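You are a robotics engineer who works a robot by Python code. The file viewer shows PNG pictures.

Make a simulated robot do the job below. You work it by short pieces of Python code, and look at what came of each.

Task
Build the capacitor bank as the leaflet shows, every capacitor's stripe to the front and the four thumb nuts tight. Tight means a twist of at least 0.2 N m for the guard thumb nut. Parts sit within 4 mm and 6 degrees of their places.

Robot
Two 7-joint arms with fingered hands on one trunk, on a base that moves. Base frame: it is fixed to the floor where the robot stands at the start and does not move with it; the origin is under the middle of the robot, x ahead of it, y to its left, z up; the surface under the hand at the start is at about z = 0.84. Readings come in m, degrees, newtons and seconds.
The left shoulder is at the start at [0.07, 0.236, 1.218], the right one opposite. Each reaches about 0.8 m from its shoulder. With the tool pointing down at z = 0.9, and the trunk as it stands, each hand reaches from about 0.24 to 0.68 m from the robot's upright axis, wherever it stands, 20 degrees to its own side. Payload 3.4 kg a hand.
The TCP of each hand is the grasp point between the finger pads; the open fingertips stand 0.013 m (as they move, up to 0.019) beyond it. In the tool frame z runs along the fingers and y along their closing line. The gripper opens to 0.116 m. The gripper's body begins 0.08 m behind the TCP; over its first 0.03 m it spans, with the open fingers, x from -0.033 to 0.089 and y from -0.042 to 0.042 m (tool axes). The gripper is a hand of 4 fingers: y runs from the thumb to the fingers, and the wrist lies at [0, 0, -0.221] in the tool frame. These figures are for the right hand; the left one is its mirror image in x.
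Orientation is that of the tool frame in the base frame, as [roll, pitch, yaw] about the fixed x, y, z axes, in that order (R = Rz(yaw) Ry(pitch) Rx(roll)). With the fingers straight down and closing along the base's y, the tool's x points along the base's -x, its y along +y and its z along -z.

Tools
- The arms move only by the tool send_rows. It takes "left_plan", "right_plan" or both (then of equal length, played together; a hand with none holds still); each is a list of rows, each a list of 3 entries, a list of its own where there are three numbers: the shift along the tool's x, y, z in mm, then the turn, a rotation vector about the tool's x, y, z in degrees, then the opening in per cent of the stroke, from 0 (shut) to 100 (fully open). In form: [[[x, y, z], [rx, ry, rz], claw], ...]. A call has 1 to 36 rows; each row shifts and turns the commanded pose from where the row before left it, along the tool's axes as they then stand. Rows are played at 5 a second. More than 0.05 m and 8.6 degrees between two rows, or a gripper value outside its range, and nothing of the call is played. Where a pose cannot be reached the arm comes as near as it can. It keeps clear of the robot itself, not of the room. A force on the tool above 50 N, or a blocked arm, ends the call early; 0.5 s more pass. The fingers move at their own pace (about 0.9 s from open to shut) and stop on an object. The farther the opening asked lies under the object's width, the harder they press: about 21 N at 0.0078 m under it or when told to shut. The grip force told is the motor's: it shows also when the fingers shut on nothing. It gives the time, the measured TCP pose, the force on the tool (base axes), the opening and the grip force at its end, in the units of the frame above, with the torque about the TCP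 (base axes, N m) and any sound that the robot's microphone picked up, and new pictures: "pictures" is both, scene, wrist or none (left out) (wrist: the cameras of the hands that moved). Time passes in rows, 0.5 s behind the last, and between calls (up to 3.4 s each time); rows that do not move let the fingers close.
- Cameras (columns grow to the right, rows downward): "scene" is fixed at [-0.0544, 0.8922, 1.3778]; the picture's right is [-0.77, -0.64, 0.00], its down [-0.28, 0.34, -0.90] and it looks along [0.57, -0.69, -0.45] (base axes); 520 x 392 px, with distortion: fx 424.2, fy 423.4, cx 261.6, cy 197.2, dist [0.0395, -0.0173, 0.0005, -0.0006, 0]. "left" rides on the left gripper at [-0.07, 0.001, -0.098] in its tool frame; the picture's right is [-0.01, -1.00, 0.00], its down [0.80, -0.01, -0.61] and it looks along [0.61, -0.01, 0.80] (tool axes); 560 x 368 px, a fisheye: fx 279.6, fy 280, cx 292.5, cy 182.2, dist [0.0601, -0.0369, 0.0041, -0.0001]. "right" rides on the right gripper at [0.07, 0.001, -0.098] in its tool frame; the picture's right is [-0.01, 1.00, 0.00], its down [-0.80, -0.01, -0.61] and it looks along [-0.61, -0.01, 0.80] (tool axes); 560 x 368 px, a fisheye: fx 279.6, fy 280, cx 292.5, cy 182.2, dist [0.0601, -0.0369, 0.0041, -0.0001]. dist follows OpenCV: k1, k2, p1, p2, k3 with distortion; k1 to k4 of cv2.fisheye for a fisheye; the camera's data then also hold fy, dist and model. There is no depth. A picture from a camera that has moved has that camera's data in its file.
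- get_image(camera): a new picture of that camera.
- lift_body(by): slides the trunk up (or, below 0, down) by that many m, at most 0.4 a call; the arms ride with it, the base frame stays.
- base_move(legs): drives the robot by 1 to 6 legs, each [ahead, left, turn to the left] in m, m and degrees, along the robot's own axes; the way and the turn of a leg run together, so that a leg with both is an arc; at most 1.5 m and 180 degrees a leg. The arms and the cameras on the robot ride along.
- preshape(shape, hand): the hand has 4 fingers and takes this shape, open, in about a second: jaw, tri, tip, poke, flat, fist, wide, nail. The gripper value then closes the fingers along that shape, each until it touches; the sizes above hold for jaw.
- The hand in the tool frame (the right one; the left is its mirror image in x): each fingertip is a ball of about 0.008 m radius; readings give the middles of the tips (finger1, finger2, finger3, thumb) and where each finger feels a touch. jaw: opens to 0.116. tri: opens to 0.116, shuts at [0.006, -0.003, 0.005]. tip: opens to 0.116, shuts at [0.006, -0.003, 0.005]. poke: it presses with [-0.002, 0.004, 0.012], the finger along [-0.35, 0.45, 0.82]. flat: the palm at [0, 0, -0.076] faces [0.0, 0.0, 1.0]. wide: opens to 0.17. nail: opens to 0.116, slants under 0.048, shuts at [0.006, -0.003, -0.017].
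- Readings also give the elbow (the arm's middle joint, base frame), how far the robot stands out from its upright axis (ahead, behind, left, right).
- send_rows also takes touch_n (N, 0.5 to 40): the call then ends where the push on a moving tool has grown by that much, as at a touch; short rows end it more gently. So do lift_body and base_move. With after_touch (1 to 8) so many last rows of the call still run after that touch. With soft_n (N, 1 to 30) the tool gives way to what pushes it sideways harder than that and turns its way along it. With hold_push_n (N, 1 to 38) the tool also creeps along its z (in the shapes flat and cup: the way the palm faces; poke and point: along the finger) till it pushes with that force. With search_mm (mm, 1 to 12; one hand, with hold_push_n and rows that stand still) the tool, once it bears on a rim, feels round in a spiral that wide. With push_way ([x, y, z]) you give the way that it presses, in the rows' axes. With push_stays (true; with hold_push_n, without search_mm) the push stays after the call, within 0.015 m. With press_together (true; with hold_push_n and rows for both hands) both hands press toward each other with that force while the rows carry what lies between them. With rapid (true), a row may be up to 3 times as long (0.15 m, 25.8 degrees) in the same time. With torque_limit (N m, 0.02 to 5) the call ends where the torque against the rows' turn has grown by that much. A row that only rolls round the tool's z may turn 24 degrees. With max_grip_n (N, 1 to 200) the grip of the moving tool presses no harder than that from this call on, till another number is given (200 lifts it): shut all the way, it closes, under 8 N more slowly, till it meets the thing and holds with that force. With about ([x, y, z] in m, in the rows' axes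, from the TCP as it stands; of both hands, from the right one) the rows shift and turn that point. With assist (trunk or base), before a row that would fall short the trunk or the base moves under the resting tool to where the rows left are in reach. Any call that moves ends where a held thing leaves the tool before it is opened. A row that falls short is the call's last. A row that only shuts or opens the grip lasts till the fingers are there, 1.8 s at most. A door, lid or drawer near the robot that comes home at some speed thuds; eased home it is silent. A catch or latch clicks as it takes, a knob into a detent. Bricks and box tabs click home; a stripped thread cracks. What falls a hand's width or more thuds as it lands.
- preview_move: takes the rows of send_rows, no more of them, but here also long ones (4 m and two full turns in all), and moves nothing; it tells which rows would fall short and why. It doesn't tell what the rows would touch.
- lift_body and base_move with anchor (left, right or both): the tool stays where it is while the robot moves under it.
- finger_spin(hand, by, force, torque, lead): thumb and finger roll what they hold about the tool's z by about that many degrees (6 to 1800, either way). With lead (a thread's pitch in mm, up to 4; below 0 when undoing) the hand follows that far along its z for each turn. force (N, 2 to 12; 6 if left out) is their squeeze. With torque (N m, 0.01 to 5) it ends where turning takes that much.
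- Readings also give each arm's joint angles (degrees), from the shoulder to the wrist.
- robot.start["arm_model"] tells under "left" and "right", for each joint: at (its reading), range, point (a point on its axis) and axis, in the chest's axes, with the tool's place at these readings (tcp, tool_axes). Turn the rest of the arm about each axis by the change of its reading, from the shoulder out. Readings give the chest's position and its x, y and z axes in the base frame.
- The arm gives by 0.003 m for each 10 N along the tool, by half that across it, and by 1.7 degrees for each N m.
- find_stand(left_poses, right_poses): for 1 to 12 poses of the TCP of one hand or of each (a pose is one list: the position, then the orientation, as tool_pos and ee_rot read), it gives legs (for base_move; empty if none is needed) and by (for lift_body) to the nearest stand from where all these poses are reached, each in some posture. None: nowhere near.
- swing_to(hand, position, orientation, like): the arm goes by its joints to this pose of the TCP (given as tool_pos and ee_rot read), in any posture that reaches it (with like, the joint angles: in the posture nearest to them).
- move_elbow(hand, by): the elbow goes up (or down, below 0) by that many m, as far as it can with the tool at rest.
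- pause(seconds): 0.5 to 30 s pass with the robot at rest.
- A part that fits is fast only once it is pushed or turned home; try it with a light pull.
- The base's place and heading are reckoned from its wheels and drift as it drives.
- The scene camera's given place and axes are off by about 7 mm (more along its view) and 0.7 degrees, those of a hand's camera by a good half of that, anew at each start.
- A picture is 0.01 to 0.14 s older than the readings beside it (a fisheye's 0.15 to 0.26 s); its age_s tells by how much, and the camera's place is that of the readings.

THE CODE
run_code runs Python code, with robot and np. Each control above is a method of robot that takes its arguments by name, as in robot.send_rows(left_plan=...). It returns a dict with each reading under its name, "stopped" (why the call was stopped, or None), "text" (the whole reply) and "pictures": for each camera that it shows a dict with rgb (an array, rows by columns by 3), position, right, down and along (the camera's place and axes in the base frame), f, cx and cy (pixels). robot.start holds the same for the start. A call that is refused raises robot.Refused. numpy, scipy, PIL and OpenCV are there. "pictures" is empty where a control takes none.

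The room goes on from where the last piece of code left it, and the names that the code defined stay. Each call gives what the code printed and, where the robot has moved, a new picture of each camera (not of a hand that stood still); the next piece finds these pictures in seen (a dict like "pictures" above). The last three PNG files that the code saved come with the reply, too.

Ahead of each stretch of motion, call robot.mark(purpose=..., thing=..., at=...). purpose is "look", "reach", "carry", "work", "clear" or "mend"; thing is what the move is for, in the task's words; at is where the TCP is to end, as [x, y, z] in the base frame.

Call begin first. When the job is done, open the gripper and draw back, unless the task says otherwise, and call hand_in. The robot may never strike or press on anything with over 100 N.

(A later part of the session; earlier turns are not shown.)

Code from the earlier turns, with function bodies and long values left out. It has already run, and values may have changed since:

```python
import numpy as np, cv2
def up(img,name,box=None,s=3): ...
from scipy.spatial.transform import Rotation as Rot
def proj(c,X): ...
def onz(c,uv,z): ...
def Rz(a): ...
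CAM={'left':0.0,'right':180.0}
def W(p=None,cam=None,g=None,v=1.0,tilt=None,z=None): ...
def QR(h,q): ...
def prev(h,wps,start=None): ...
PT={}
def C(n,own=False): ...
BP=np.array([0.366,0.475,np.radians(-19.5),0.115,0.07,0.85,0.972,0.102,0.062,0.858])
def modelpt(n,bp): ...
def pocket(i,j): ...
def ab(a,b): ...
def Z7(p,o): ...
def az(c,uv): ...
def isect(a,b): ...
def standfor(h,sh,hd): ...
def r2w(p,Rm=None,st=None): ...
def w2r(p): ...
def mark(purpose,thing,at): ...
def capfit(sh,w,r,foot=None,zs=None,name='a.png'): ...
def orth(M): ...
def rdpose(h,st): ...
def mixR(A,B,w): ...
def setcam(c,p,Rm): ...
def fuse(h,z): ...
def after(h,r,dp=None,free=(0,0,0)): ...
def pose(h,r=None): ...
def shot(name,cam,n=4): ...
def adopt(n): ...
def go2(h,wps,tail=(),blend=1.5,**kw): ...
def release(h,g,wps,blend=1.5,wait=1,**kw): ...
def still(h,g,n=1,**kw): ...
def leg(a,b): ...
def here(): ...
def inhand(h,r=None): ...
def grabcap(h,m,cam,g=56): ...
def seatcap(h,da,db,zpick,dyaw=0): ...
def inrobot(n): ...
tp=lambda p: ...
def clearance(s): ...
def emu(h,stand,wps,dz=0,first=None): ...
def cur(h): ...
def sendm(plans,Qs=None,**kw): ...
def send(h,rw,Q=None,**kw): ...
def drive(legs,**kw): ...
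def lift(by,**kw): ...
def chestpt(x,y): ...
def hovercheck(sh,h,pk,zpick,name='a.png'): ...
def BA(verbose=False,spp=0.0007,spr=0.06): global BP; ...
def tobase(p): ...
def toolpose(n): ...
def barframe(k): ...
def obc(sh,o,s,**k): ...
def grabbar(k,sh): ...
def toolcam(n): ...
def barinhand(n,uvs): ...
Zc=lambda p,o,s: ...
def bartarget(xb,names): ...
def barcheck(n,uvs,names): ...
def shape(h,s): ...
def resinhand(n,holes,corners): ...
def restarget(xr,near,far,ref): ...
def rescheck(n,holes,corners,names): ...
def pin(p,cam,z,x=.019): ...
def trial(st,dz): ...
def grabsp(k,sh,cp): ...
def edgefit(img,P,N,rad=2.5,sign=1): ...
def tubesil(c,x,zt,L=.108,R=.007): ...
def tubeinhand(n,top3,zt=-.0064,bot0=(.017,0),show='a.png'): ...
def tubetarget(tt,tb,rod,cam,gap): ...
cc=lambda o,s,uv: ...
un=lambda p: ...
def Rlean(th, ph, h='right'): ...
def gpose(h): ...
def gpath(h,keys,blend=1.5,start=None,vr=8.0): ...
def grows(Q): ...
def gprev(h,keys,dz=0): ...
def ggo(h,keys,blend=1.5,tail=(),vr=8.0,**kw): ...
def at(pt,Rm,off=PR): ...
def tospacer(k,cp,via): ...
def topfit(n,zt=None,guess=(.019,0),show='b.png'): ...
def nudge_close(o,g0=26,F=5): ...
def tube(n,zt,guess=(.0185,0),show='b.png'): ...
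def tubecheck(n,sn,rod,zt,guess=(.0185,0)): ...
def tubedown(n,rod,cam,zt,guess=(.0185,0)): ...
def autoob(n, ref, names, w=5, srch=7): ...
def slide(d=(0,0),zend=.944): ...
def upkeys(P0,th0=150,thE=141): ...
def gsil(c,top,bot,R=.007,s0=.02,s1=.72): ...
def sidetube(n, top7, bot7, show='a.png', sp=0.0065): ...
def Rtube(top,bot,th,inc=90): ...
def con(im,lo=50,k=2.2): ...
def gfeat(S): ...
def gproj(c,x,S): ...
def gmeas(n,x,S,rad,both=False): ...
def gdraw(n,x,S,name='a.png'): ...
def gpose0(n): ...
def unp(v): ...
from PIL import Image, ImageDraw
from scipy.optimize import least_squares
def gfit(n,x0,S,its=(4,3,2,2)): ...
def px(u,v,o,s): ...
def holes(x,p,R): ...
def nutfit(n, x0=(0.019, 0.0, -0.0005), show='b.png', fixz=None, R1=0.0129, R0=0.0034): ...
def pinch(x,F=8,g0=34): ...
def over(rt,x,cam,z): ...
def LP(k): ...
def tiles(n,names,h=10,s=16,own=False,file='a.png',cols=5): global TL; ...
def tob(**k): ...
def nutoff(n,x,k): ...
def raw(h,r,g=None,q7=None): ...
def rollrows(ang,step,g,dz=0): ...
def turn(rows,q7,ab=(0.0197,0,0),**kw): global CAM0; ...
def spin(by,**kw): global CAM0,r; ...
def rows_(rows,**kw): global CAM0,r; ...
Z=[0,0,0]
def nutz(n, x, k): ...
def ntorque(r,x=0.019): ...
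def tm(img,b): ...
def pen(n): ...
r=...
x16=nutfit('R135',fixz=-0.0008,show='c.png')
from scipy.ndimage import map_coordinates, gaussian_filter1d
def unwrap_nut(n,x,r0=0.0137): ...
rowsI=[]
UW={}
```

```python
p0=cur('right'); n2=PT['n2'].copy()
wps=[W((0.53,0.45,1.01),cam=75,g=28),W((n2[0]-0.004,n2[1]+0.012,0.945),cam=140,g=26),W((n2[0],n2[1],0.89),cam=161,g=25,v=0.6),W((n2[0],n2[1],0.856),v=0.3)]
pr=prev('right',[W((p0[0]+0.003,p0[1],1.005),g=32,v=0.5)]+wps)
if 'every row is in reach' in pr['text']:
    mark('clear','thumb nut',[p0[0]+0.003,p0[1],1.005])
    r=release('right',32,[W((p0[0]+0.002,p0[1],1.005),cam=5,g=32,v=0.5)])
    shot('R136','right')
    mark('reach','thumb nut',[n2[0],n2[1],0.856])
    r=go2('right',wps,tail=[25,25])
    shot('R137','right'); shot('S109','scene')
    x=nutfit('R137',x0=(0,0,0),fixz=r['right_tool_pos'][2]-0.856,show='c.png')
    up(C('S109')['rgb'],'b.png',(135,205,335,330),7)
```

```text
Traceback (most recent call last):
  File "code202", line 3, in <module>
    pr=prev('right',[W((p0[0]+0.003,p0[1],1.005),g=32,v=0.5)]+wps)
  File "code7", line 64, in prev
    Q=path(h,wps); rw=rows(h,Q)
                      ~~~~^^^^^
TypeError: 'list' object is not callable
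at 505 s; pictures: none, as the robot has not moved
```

```python
import linecache, re
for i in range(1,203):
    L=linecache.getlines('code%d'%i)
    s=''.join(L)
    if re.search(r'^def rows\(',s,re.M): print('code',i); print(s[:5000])
import types, dis
used=set()
for k,f in list(globals().items()):
    if isinstance(f,types.FunctionType) and f.__code__.co_filename.startswith('code') and int(f.__code__.co_filename[4:])<160:
        def rec(co):
            for ins in dis.get_instructions(co):
                if ins.opname=='LOAD_GLOBAL': used.add(ins.argval)
            for c_ in co.co_consts:
                if isinstance(c_,types.CodeType): rec(c_)
        rec(f.__code__)
mine='c cr off T p0 wps r x res w px H holes p R cS cR d ims a im dr q u v hv g tc rt over Z rows raw turn spin i n n2 names ref boxes tm pen th hp rr dx dy pr P z t k LP TL tiles tob pinch UW Uw Ro L s f used rec'.split()
print([m for m in mine if m in used])
```

```text
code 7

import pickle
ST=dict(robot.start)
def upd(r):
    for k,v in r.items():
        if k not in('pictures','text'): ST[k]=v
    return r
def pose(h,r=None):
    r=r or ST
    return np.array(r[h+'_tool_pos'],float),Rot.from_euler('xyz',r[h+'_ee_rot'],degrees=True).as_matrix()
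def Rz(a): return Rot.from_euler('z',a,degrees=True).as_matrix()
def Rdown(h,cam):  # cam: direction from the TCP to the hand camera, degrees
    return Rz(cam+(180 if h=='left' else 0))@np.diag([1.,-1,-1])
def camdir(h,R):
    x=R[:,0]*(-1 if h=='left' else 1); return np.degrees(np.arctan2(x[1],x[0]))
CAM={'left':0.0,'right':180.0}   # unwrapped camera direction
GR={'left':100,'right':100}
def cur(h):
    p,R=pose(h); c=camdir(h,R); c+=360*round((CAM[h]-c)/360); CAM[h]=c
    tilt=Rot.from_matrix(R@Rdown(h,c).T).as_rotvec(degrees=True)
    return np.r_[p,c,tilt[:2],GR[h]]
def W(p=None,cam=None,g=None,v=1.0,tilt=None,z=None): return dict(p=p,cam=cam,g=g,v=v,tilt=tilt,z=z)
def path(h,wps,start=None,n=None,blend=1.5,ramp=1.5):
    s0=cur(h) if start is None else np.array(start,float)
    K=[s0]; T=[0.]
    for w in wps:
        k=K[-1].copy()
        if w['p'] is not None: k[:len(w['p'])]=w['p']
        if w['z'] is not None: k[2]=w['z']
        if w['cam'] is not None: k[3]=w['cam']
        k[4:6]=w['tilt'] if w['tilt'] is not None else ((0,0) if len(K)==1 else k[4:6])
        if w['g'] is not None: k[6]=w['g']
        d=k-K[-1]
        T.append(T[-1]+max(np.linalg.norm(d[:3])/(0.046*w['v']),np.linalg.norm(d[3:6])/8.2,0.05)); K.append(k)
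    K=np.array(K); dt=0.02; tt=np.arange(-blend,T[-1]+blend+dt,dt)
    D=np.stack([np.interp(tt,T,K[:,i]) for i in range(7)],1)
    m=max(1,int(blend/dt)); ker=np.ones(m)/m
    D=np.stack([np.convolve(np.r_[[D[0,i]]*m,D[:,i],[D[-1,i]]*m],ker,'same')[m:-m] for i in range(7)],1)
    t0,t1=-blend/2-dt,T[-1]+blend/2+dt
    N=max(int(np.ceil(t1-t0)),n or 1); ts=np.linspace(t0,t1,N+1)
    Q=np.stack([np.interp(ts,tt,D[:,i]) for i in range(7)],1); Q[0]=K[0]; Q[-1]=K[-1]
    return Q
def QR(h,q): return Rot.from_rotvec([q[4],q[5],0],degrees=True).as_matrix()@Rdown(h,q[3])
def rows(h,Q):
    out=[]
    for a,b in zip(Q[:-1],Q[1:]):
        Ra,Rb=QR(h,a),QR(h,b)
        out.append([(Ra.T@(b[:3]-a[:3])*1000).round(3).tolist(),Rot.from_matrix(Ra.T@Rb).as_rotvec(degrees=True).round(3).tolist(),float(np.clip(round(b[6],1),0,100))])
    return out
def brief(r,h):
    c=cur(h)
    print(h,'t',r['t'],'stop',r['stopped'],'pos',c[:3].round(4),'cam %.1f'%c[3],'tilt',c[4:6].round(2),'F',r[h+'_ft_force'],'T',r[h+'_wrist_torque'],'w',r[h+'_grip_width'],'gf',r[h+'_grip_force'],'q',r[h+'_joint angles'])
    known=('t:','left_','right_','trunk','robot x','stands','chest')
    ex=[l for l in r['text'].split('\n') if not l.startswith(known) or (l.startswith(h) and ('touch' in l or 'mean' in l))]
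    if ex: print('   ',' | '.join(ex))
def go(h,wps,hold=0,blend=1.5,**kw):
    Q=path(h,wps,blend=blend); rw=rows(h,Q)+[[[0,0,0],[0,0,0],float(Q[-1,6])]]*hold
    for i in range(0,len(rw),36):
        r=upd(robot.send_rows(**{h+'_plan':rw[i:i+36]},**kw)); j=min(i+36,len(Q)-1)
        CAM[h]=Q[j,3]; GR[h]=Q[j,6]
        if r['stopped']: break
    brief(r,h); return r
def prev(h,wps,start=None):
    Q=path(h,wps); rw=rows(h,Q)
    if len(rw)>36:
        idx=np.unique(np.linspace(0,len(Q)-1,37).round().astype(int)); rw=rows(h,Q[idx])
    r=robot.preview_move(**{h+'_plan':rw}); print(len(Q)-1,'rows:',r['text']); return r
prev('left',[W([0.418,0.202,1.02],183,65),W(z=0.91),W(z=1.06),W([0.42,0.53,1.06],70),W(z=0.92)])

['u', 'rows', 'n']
at 505 s; pictures: none, as the robot has not moved
```

```python
def rows(h,Q):
    out=[]
    for a,b in zip(Q[:-1],Q[1:]):
        Ra,Rb=QR(h,a),QR(h,b)
        out.append([(Ra.T@(b[:3]-a[:3])*1000).round(3).tolist(),Rot.from_matrix(Ra.T@Rb).as_rotvec(degrees=True).round(3).tolist(),float(np.clip(round(b[6],1),0,100))])
    return out
for k_,f_ in list(globals().items()):
    if isinstance(f_,types.FunctionType) and f_.__code__.co_filename.startswith('code') and int(f_.__code__.co_filename[4:])<160:
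        used=set(); rec(f_.__code__)
        if used&{'u','n'}: print('uses',k_,used&{'u','n'})
```

```text
uses un {'u', 'n'}
at 505 s; pictures: none, as the robot has not moved
```

```python
p0=cur('right'); N2=PT['n2'].copy()
wps=[W((0.53,0.45,1.01),cam=75,g=28),W((N2[0]-0.004,N2[1]+0.012,0.945),cam=140,g=26),W((N2[0],N2[1],0.89),cam=161,g=25,v=0.6),W((N2[0],N2[1],0.856),v=0.3)]
pr=prev('right',[W((p0[0]+0.003,p0[1],1.005),g=32,v=0.5)]+wps)
if 'every row is in reach' in pr['text']:
    mark('clear','thumb nut',[p0[0]+0.003,p0[1],1.005])
    r=release('right',32,[W((p0[0],p0[1],1.005),cam=5,g=32,v=0.5)]); after('right',r)
    shot('R136','right')
    mark('reach','thumb nut',[N2[0],N2[1],0.856])
    r=go2('right',wps,tail=[25,25])
    shot('R137','right'); shot('S109','scene')
    x=nutfit('R137',x0=(0,0,0),fixz=r['right_tool_pos'][2]-0.856,show='c.png')
    up(C('S109')['rgb'],'b.png',(135,205,335,330),7)
```

```text
26 rows: every row is in reach
right fingertips at the last pose, as now bent (base frame): [[0.584, 0.355, 0.853], [0.616, 0.33, 0.853], [0.613, 0.321, 0.853], [0.573, 0.32, 0.854]]
right t 508.3 stop None pos [0.4535 0.562  1.0053] cam 4.9 tilt [ 0.04 -0.09] F [-0.1, -0.5, 0.4] T [0.05, 0.0, 0.02] w 0.038 gf 0.1 q [54.7, -11.4, -53.1, 58.8, 36.5, -101.5, 153.9]
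    right joints allow a turn about the tool's z of: [20.0, -330.0]
right t 513.6 stop None pos [0.5931 0.3343 0.8568] cam 160.8 tilt [ 0.09 -0.03] F [0.0, 0.4, 0.5] T [0.0, -0.01, 0.03] w 0.0287 gf 0.0 q [54.1, 17.7, -67.8, 46.3, 58.7, -73.1, -27.7]
    right_mean force: [0.58, 0.02, -0.11] | right joints allow a turn about the tool's z of: [210.0, -140.0]
nut in tool mm [ 0.31 -0.03  1.7  12.85  3.21] rms 0.6
at 514 s; pictures: scene, right, c.png, b.png
```

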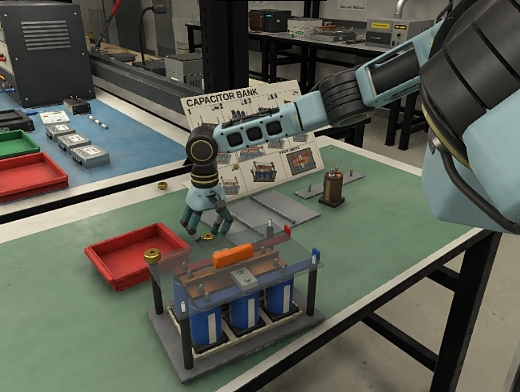

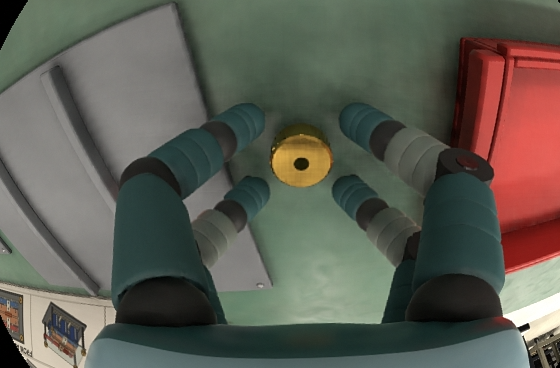

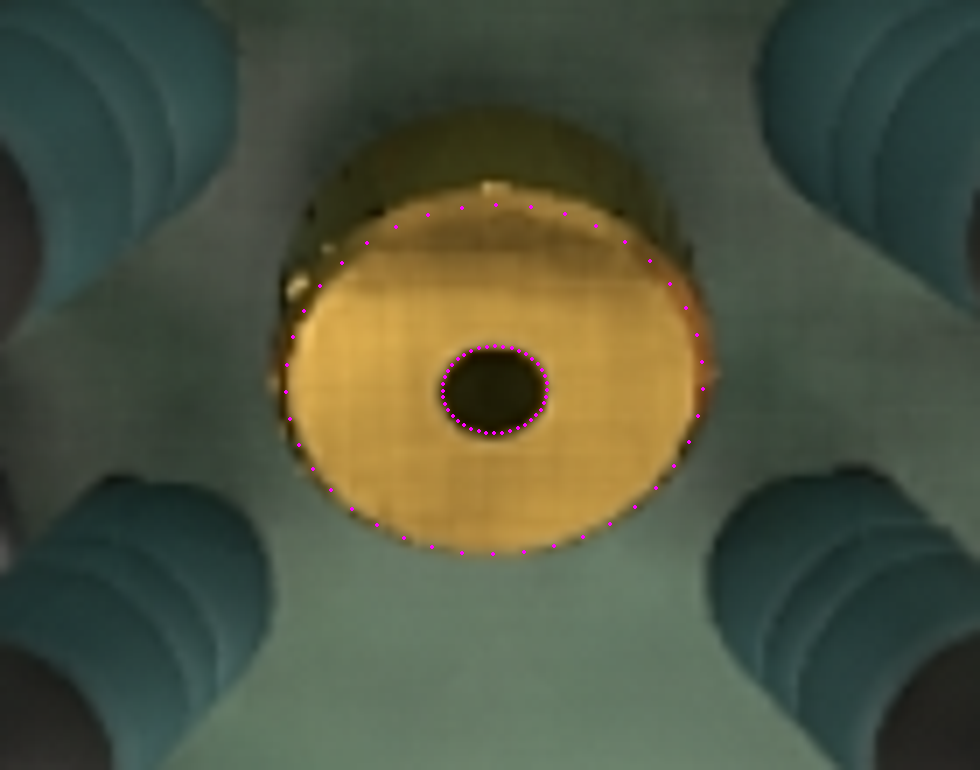

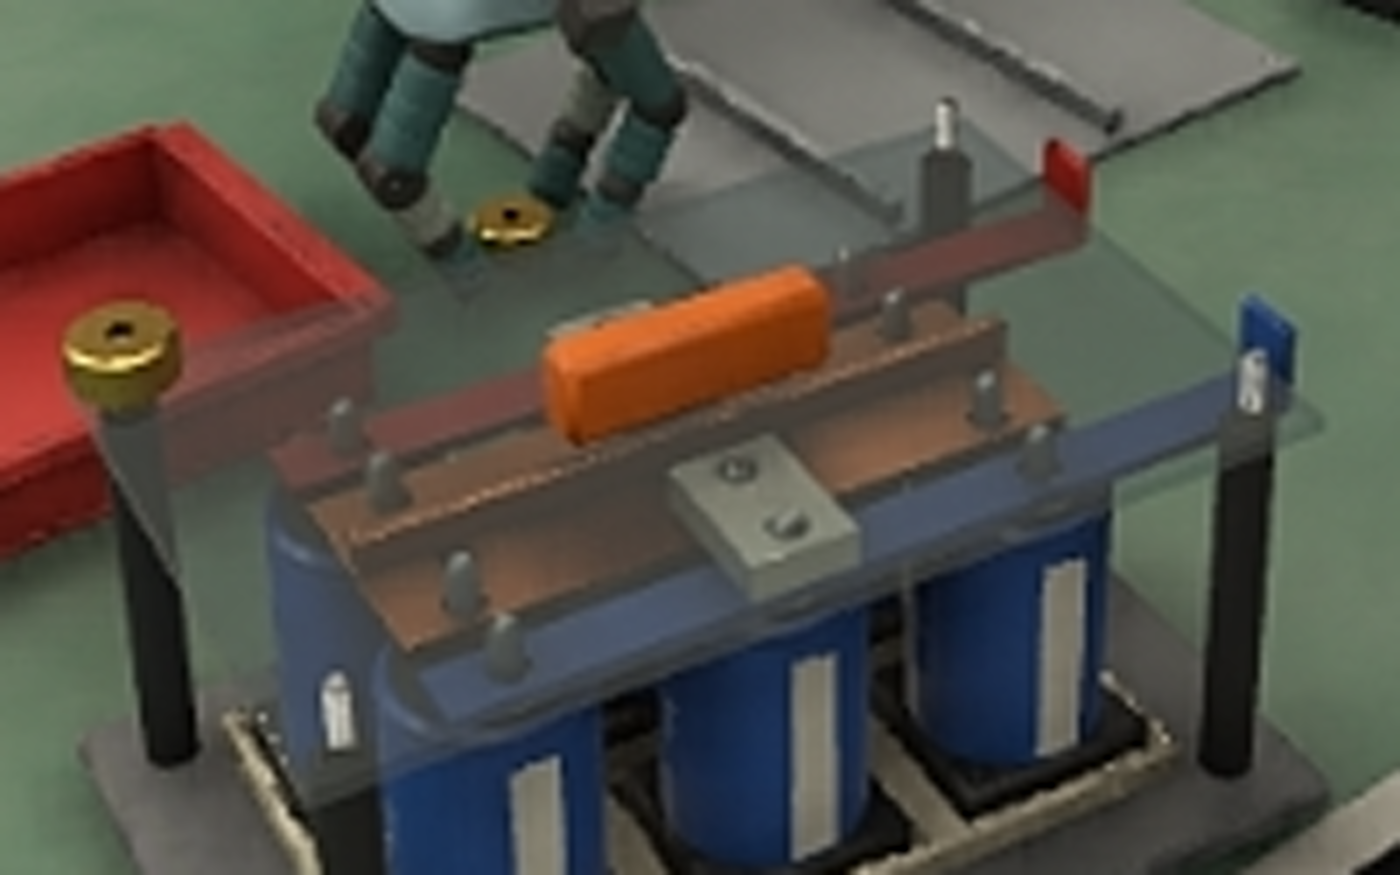

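```python
p0=cur('right')
r=go2('right',[W((p0[0]-0.0005,p0[1]+0.0002,p0[2]-0.001),g=22,v=0.2)],tail=[0,0,0,0],max_grip_n=9)
print(r['right_fingertips'])
shot('R138','right')
rt=modelpt('rtFL',BP)
mark('carry','thumb nut',[rt[0],rt[1],0.981])
r=go2('right',[W(z=0.868,v=0.15)],tail=[0])
print(r['right_fingertips'])
shot('R139','right')
a=np.hstack([np.array(Image.fromarray(C(n_)['rgb'][90:230,230:370]).resize((700,700),Image.BICUBIC)) for n_ in ('R138','R139')]); Image.fromarray(a).save('a.png')
```

```text
right t 515.9 stop None pos [0.5926 0.3344 0.8556] cam 160.8 tilt [ 0.06 -0.02] F [0.4, 0.1, 0.4] T [-0.04, -0.01, -0.02] w 0.0001 gf 6.4 q [54.1, 17.5, -67.8, 46.0, 58.6, -73.1, -28.0]
    right_mean force: [-0.24, 0.1, -0.02] | right joints allow a turn about the tool's z of: [210.0, -140.0]
[[0.0179, 0.0073, 0.0045], [-0.0191, 0.0057, 0.0037], [-0.0194, -0.007, 0.0021], [0.019, -0.0051, 0.0042]]
right t 517.1 stop None pos [0.5926 0.3341 0.8679] cam 160.8 tilt [ 0.06 -0.02] F [0.3, 0.5, 0.5] T [0.0, -0.02, 0.04] w 0.0001 gf 6.0 q [54.3, 19.2, -67.5, 49.6, 58.5, -74.9, -26.5]
    right joints allow a turn about the tool's z of: [210.0, -150.0]
[[0.0179, 0.0073, 0.0045], [-0.0191, 0.0057, 0.0037], [-0.0194, -0.007, 0.0021], [0.019, -0.0051, 0.0042]]
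at 517 s; pictures: scene, right, a.png
```

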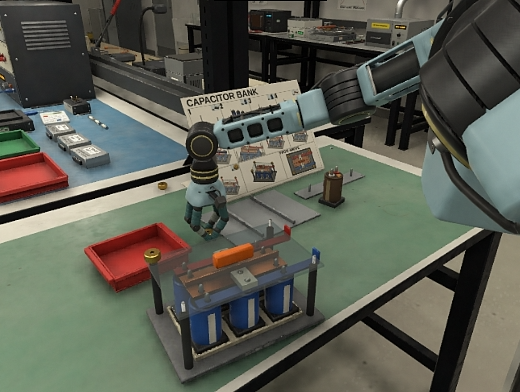

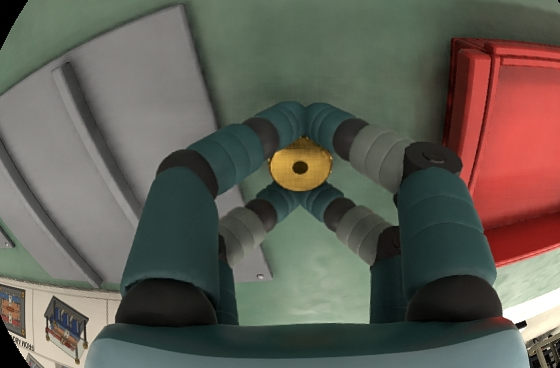

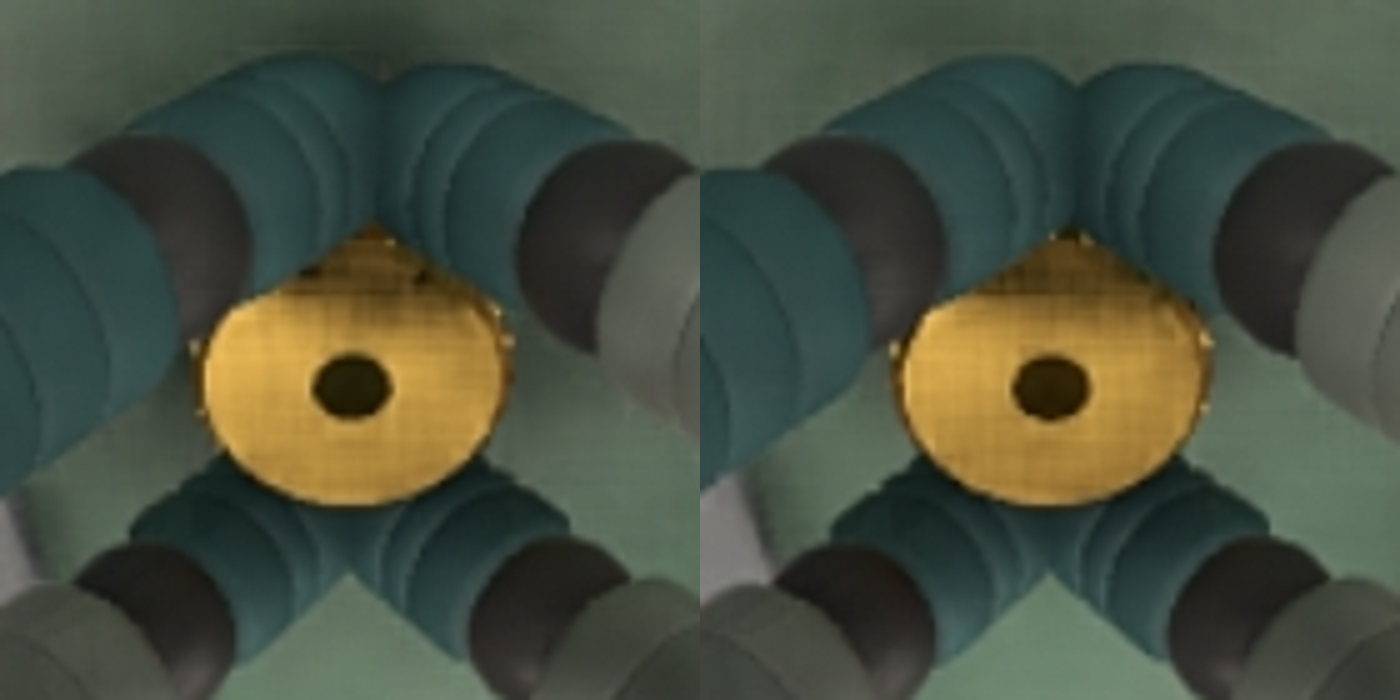

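```python
def holefit(n,z,x0=(0,0),show='c.png'):
    tc=toolcam(n); img=C(n)['rgb'].astype(float); g=img[...,0]-0.3*img[...,2]
    from scipy.ndimage import gaussian_filter
    g=gaussian_filter(g,0.6); th=np.linspace(0,2*np.pi,32,endpoint=False)
    def circ(x,r): return np.array([proj(tc,np.array([x[0]+r*np.cos(t),x[1]+r*np.sin(t),z])) for t in th])
    u0=proj(tc,np.array([x0[0],x0[1],z])); gg=gaussian_filter(g,3)-gaussian_filter(g,8)
    sub=gg[int(u0[1])-9:int(u0[1])+10,int(u0[0])-9:int(u0[0])+10]; iy,ix=np.unravel_index(sub.argmin(),sub.shape)
    x=np.r_[onz(tc,(int(u0[0])-9+ix,int(u0[1])-9+iy),z)[:2],0.0033]
    for rad in (3,2,1.5):
        P=circ(x,x[2]); N=circ(x,x[2]+0.0005)-P; N/=np.linalg.norm(N,axis=1)[:,None]; s=np.linspace(-rad-.5,rad+.5,41)
        tg=np.array([p+s[np.gradient(map_coordinates(g,[p[1]+s*nn[1],p[0]+s*nn[0]],order=1)).argmax()]*nn for p,nn in zip(P,N)])
        x=least_squares(lambda y:((circ(y,y[2])-tg)*N).sum(1),x,loss='soft_l1',f_scale=0.3,x_scale=1e-3).x
    if show:
        u=proj(tc,np.array([x[0],x[1],z])); o=(int(u[0])-60,int(u[1])-50)
        im=Image.fromarray(C(n)['rgb'][o[1]:o[1]+100,o[0]:o[0]+120]).resize((120*7,100*7),Image.BICUBIC); dr=ImageDraw.Draw(im)
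        for rr_ in (x[2],0.0125):
            for p in circ(x,rr_):
                q=(p+0.5-o)*7; dr.ellipse([q[0]-1.5,q[1]-1.5,q[0]+1.5,q[1]+1.5],fill='magenta')
        im.save(show)
    print('hole in tool mm',np.round(np.array([x[0],x[1],z,x[2]])*1e3,2)); return np.array([x[0],x[1],z])
xa=holefit('R138',-0.0002,show=None); xb=holefit('R139',-0.0002,show=None)
hv=over(rt,xb,345,0.996)
wps=[W((0.585,0.342,0.93),cam=180,v=0.6),W((0.51,0.43,1.018),cam=235,v=0.7),W((0.375,0.575,1.018),cam=325,v=0.7),W((hv[0],hv[1],1.007),cam=345,v=0.5),W(hv,v=0.25)]
pr=prev('right',wps)
if 'every row is in reach' in pr['text']:
    r=go2('right',wps,tail=[0,0,0])
    shot('R140','right'); shot('S110','scene')
    xc=holefit('R140',-0.0002)
    tiles('R140',['P6r','P6w','P5w','P5r','P4w','P4r','rtFR','P3w'])
    up(C('R140')['rgb'],'b.png',None,3)
```

```text
hole in tool mm [-0.39 -0.58 -0.2   3.26]
hole in tool mm [-0.42 -0.65 -0.2   3.27]
25 rows: every row is in reach
right fingertips at the last pose, as now bent (base frame): [[0.36, 0.593, 0.992], [0.324, 0.605, 0.992], [0.327, 0.617, 0.993], [0.364, 0.605, 0.992]]
right t 522.7 stop None pos [0.3427 0.6067 0.996 ] cam 345.0 tilt [-0.02  0.04] F [-0.8, 1.0, -0.9] T [-0.03, -0.03, -0.03] w 0.0001 gf 9.0 q [70.3, -12.6, -88.2, 66.4, 70.0, -87.8, -159.5]
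    right_mean force: [-0.05, 0.11, -0.52] | right joints allow a turn about the tool's z of: [250.0, -10.0]
hole in tool mm [-0.43 -0.28 -0.2   3.29]
at 523 s; pictures: scene, right, c.png, a.png, b.png
```

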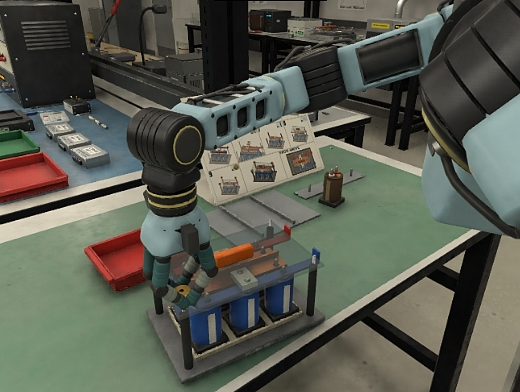

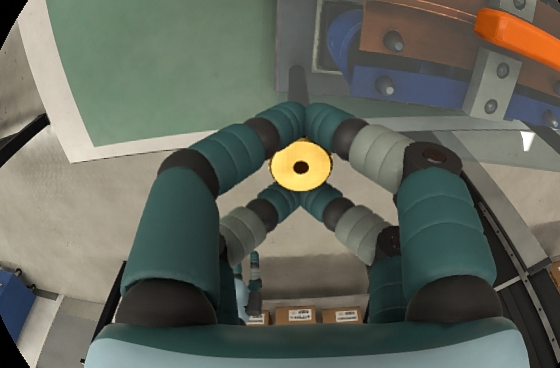

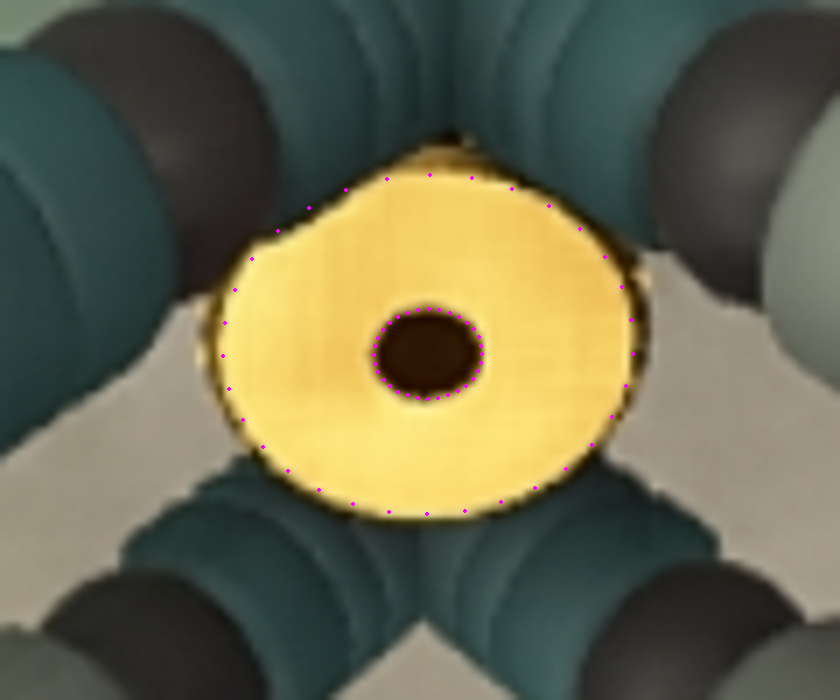

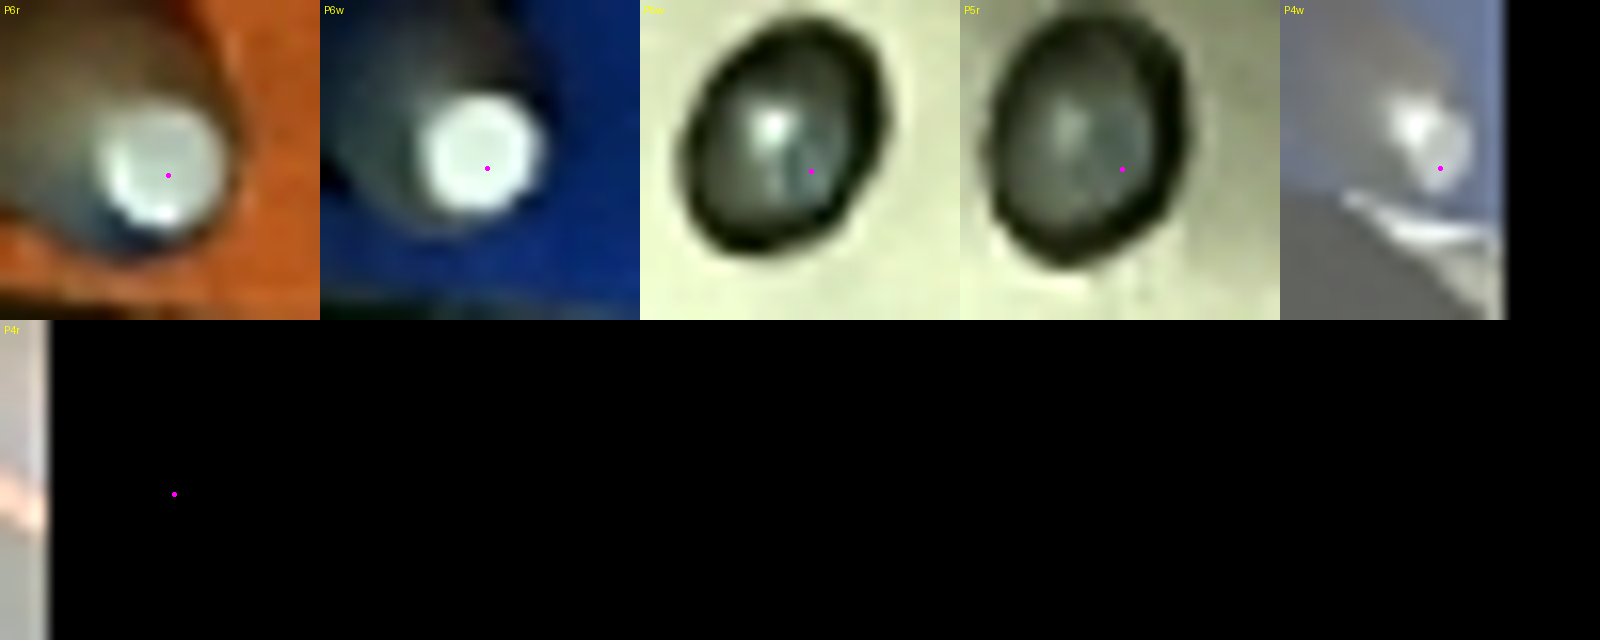

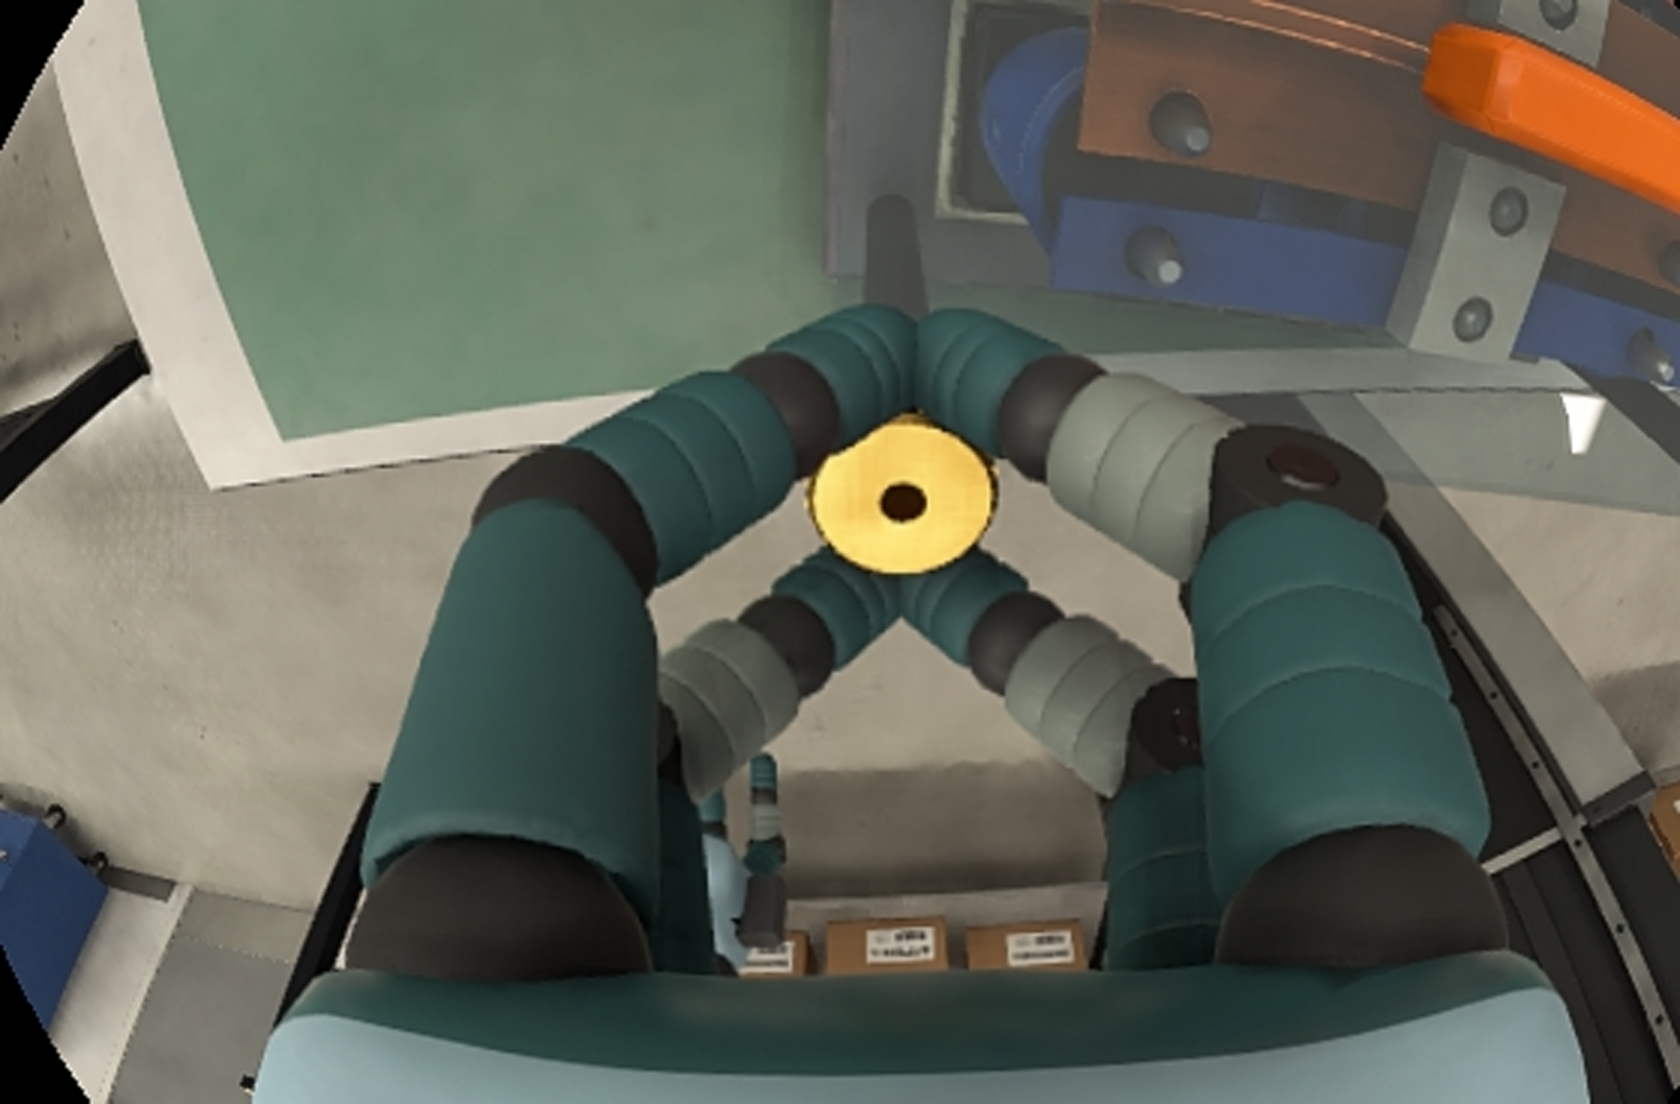

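```python
tob(P6r=(167,166),P6w=(483,153),P5w=(815,157),P5r=(1119,152),P4w=(1441,152))
BA(); adopt('R140')
def rimfit(n,x0,skip=(),show='c.png',R1=0.0125):
    tc=toolcam(n); img=C(n)['rgb'].astype(float); g=img[...,0]+img[...,1]-img[...,2]
    from scipy.ndimage import gaussian_filter
    g=gaussian_filter(g,0.5); th=np.radians(np.arange(0,360,7.5))
    def circ(y,r):
        Rn=Rot.from_rotvec([y[3],y[4],0]).as_matrix(); return np.array([proj(tc,y[:3]+Rn@np.array([r*np.cos(t),r*np.sin(t),0])) for t in th])
    wt=np.array([0. if any(a<=np.degrees(t)<=b for a,b in skip) else 1. for t in th])
    y=np.r_[x0,0,0,0.00328]
    for rad in (2.5,1.5,1.2):
        T=[]
        for r_,sg in ((R1,-1),(y[5],1)):
            P=circ(y,r_); N=circ(y,r_+0.0005)-P; N/=np.linalg.norm(N,axis=1)[:,None]; s=np.linspace(-rad-.5,rad+.5,41)
            T.append((np.array([p+s[(sg*np.gradient(map_coordinates(g,[p[1]+s*nn[1],p[0]+s*nn[0]],order=1))).argmax()]*nn for p,nn in zip(P,N)]),N))
        f=lambda y:np.r_[((circ(y,R1)-T[0][0])*T[0][1]).sum(1)*wt,((circ(y,y[5])-T[1][0])*T[1][1]).sum(1),y[3]/0.05]
        y=least_squares(f,y,loss='soft_l1',f_scale=0.3,x_scale=[1e-3]*3+[.03,.03,1e-3]).x
    if show:
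        u=proj(tc,y[:3]); o=(int(u[0])-60,int(u[1])-50)
        im=Image.fromarray(C(n)['rgb'][o[1]:o[1]+100,o[0]:o[0]+120]).resize((120*7,100*7),Image.BICUBIC); dr=ImageDraw.Draw(im)
        for p in np.r_[circ(y,R1),circ(y,y[5])]:
            q=(p+0.5-o)*7; dr.ellipse([q[0]-1.5,q[1]-1.5,q[0]+1.5,q[1]+1.5],fill='magenta')
        im.save(show)
    print(n,'top',np.round(y[:3]*1e3,2),'tilt',np.round(np.degrees(y[3:5]),1),'R0',round(y[5]*1e3,2)); return y
rimfit('R116',(-0.0004,-0.0002,-0.0005),show=None); rimfit('R119',(0.0004,-0.0001,0.0002),show=None)
yy=rimfit('R140',xc,skip=[(295,345),(15,45)])
d=nutoff('R140',xc,'FL')
print(robot.preview_move(right_plan=[[[0,0,15],Z,0]]+rollrows(336,24,0))['text'])
```

```text
rms px 0.34 big [(('R119', 'rtFL'), [-1.1, -1.2])]
right [-3.5  2.9  1.6] [-0.14 -0.12  0.  ] BP [0.3719 0.4753] -18.96 [0.1149 0.0699 0.8515 0.976  0.103  0.0668 0.8584] stand [-0.75  1.53  0.1 ]
{'R119': [-0.13, 0.79, -0.23, -0.03, -0.01, -0.06], 'R127': [-0.49, 0.28, -0.59, -0.02, 0.0, -0.09], 'R140': [-0.31, 0.1, 0.11, -0.0, 0.01, -0.02]}
R116 top [-0.79 -0.19 -0.05] tilt [ 0.4 -0.3] R0 3.17
R119 top [-0.61 -0.13  1.65] tilt [ 0.1 -1.2] R0 3.23
R140 top [ 0.27 -0.35 -1.2 ] tilt [ 0.6 -1. ] R0 3.21
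nut bottom [0.3422 0.6074 0.981 ] rod-nut world mm [ 0.93 -0.73 -4.98] tool [1.09 0.45 4.98]
every row is in reach
right fingertips at the last pose, as now bent (base frame): [[0.364, 0.601, 0.977], [0.326, 0.597, 0.977], [0.324, 0.608, 0.978], [0.362, 0.613, 0.977]]
at 523 s; pictures: scene, c.png
```

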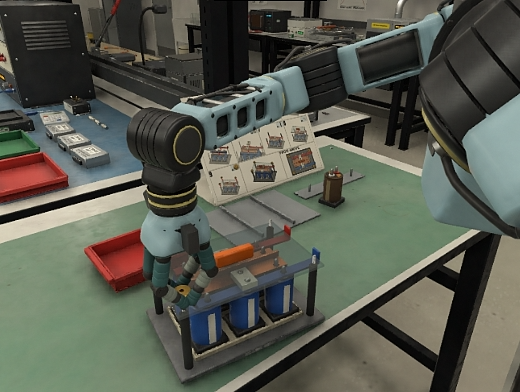

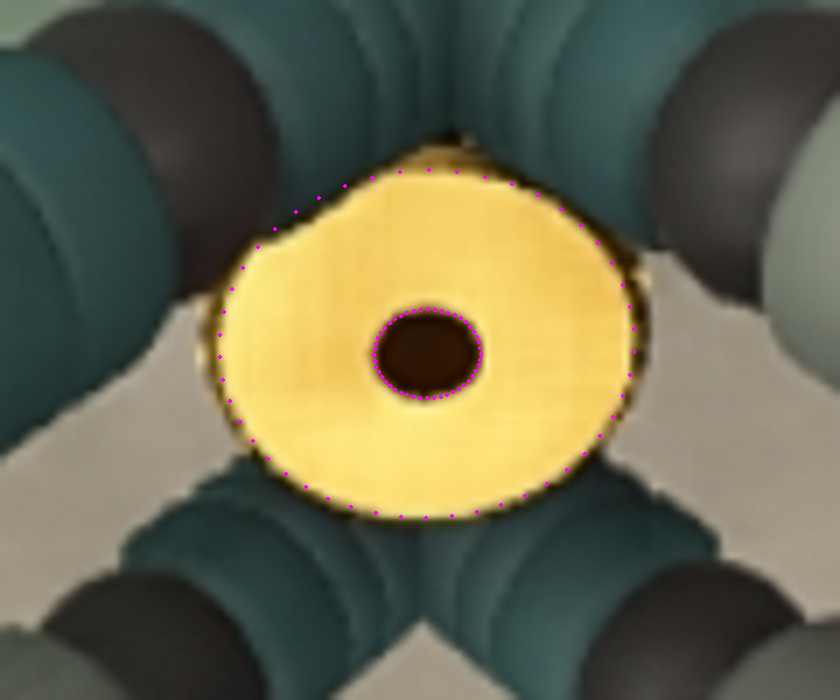

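```python
p0=cur('right'); tx,ty=p0[0]+d[0]*0.9,p0[1]+d[1]*0.9
r=go2('right',[W((tx,ty,p0[2]-0.003),v=0.06),W((tx,ty,0.9785),v=0.05)],tail=[0],touch_n=2.5)
shot('R141','right'); xd=holefit('R141',-0.0007); nutoff('R141',xd,'FL')
```

```text
right t 525.0 stop stopped in row 9 (right hand): the force on the tool changed by as much as was asked; the commanded pose now lies on the row's line, as far along as the tool got pos [0.3433 0.6064 0.9811] cam 345.0 tilt [-0.05  0.04] F [-4.1, 1.1, -2.9] T [-0.01, -0.02, -0.03] w 0.0001 gf 7.6 q [68.9, -12.7, -89.2, 65.2, 69.2, -86.3, -160.2]
    right joints allow a turn about the tool's z of: [230.0, -10.0] | stopped in row 9 (right hand): the force on the tool changed by as much as was asked; the commanded pose now lies on the row's line, as far along as the tool got
hole in tool mm [-0.07 -0.55 -0.7   3.15]
nut bottom [0.3432 0.6068 0.9667] rod-nut world mm [-0.13 -0.14  9.37] tool [-0.1   0.2  -9.37]
at 525 s; pictures: scene, right, c.png
```

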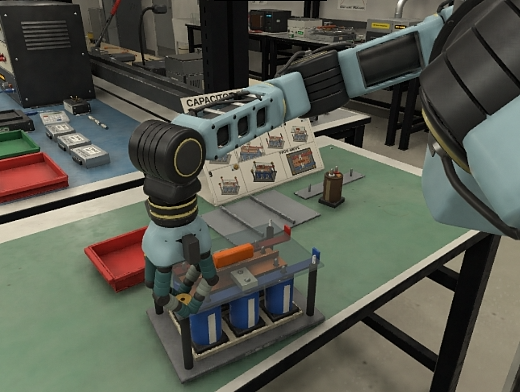

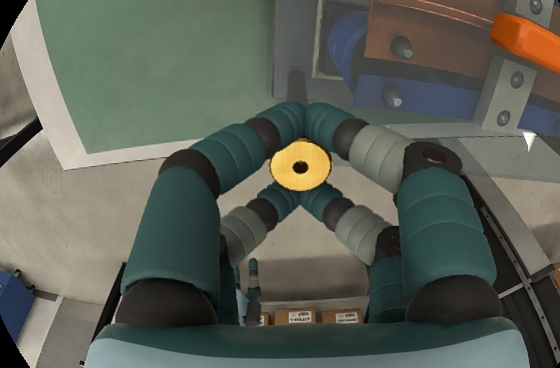

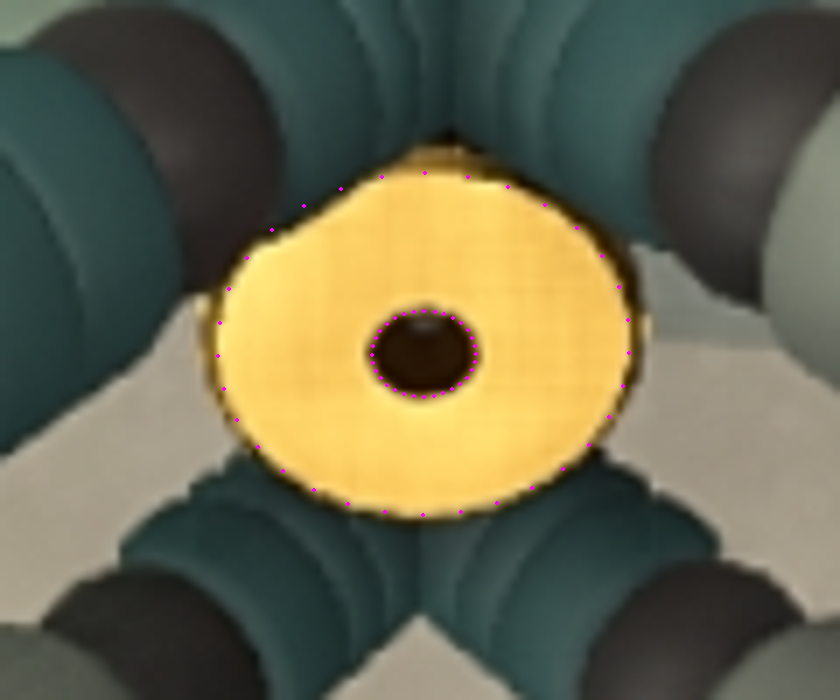

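```python
def tool_of(v): 
    return Rot.from_euler('xyz',r['right_ee_rot'],degrees=True).as_matrix().T@np.array(v)
mark('work','thumb nut',[rt[0],rt[1],0.978])
c0=tool_of([-0.9,0.3,-1.5])
tot=0
for i in range(4):
    pre=[[c0.round(2).tolist(),Z,0]] if i==0 else [[[0,0,0.9],Z,0],[Z,Z,0]]
    cam_a=CAM['right']
    rows_(pre+rollrows(324 if i<3 else 264,24,0),torque_limit=0.15,max_grip_n=14)
    tot+=cam_a-CAM['right']; shot('Rq%d'%i,'right',1)
    if r['stopped'] or abs(r['right_wrist_torque'][2])>0.08 or i==3: break
    rows_([[Z,Z,15]]+rollrows(-324,24,15))
print(tot)
a=np.hstack([np.array(Image.fromarray(C('Rq%d'%j)['rgb'][125:200,262:342]).resize((400,375),Image.BICUBIC)) for j in range(i+1)]); Image.fromarray(a).save('a.png')
```

```text
right t 528.7 stop None pos [0.3425 0.6065 0.9811] cam 21.1 tilt [-0. -0.] F [-1.5, -0.6, -0.8] T [-0.01, 0.02, 0.05] w 0.0001 gf 14.1 q [49.6, -16.9, -65.7, 65.3, 38.8, -100.3, 153.5]
    right joints allow a turn about the tool's z of: [0.0, -330.0]
right t 533.0 stop None pos [0.3428 0.6055 0.9819] cam 344.8 tilt [-0.1   0.03] F [0.6, -0.4, 0.2] T [-0.02, -0.01, -0.02] w 0.0159 gf 0.0 q [74.0, -12.7, -95.4, 65.4, 76.5, -82.0, -158.6]
    right joints allow a turn about the tool's z of: [340.0, -10.0]
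right t 537.5 stop None pos [0.3429 0.6073 0.981 ] cam 21.1 tilt [-0.09 -0.04] F [-1.4, 0.3, -0.1] T [-0.01, 0.01, 0.02] w 0.0 gf 10.7 q [49.6, -16.8, -66.3, 64.9, 39.0, -99.7, 153.6]
    right joints allow a turn about the tool's z of: [10.0, -330.0]
right t 541.8 stop None pos [0.343  0.6066 0.9799] cam 344.9 tilt [-0.02  0.32] F [-0.5, 1.6, -0.2] T [-0.02, 0.01, 0.01] w 0.0185 gf 0.1 q [73.5, -13.0, -95.2, 64.8, 76.0, -82.0, -159.0]
    right joints allow a turn about the tool's z of: [340.0, -10.0]
right t 546.3 stop None pos [0.3424 0.6067 0.9788] cam 20.9 tilt [-0.35  0.08] F [-3.5, -0.4, -0.1] T [0.03, -0.01, 0.0] w 0.0 gf 11.1 q [50.2, -16.8, -66.8, 64.5, 40.1, -99.5, 154.0]
    right joints allow a turn about the tool's z of: [10.0, -330.0]
right t 550.8 stop None pos [0.3425 0.6063 0.9787] cam 345.0 tilt [-0.1   0.03] F [0.6, -0.6, 0.0] T [0.02, -0.01, 0.02] w 0.0172 gf 0.1 q [74.4, -13.0, -96.1, 65.2, 77.1, -81.5, -158.6]
    right joints allow a turn about the tool's z of: [340.0, -10.0]
right t 554.9 stop None pos [0.3436 0.6064 0.9773] cam 81.2 tilt [0.03 0.2 ] F [-0.6, 0.7, -1.0] T [0.01, 0.02, 0.01] w 0.0 gf 9.0 q [57.1, -14.2, -75.4, 64.8, 51.6, -94.6, 98.3]
    right joints allow a turn about the tool's z of: [70.0, -270.0]
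1235.3961462834877
at 555 s; pictures: scene, right, a.png
```

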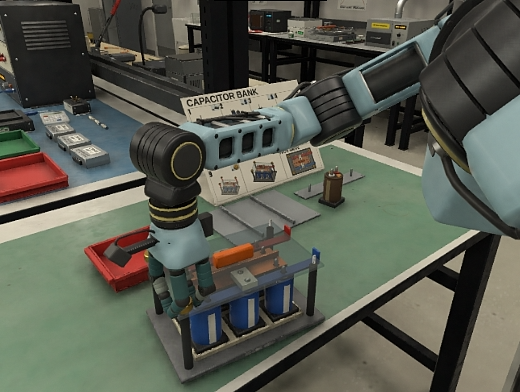

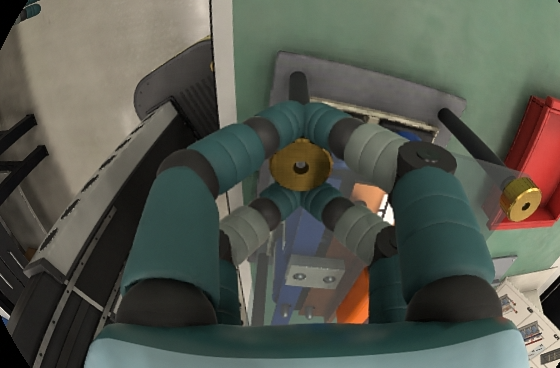

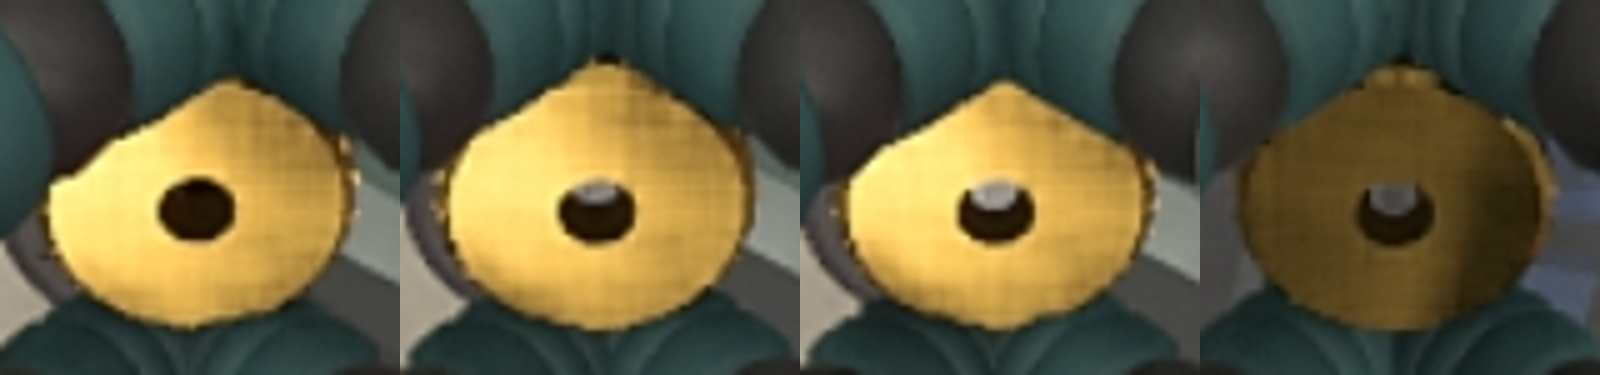

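```python
def rodedge(n):
    up(C(n)['rgb'],'a.png',(280,148,322,184),20)
rows_(rollrows(60,20,0),torque_limit=0.15)
if not r['stopped'] and abs(r['right_wrist_torque'][2])<0.06:
    rows_([[Z,Z,15]]+rollrows(-324,24,15))
    rows_([[[0,0,0.0],Z,0],[Z,Z,0]]+rollrows(264,24,0),torque_limit=0.15)
shot('R142','right'); rodedge('R142')
```

```text
right t 556.2 stop None pos [0.3434 0.6062 0.9773] cam 21.0 tilt [-0.35  0.08] F [-1.9, -0.8, 0.2] T [0.01, 0.01, 0.06] w 0.0 gf 13.3 q [50.8, -16.5, -67.7, 64.3, 41.2, -98.9, 154.4]
    right joints allow a turn about the tool's z of: [10.0, -330.0]
at 556 s; pictures: scene, right, a.png
```

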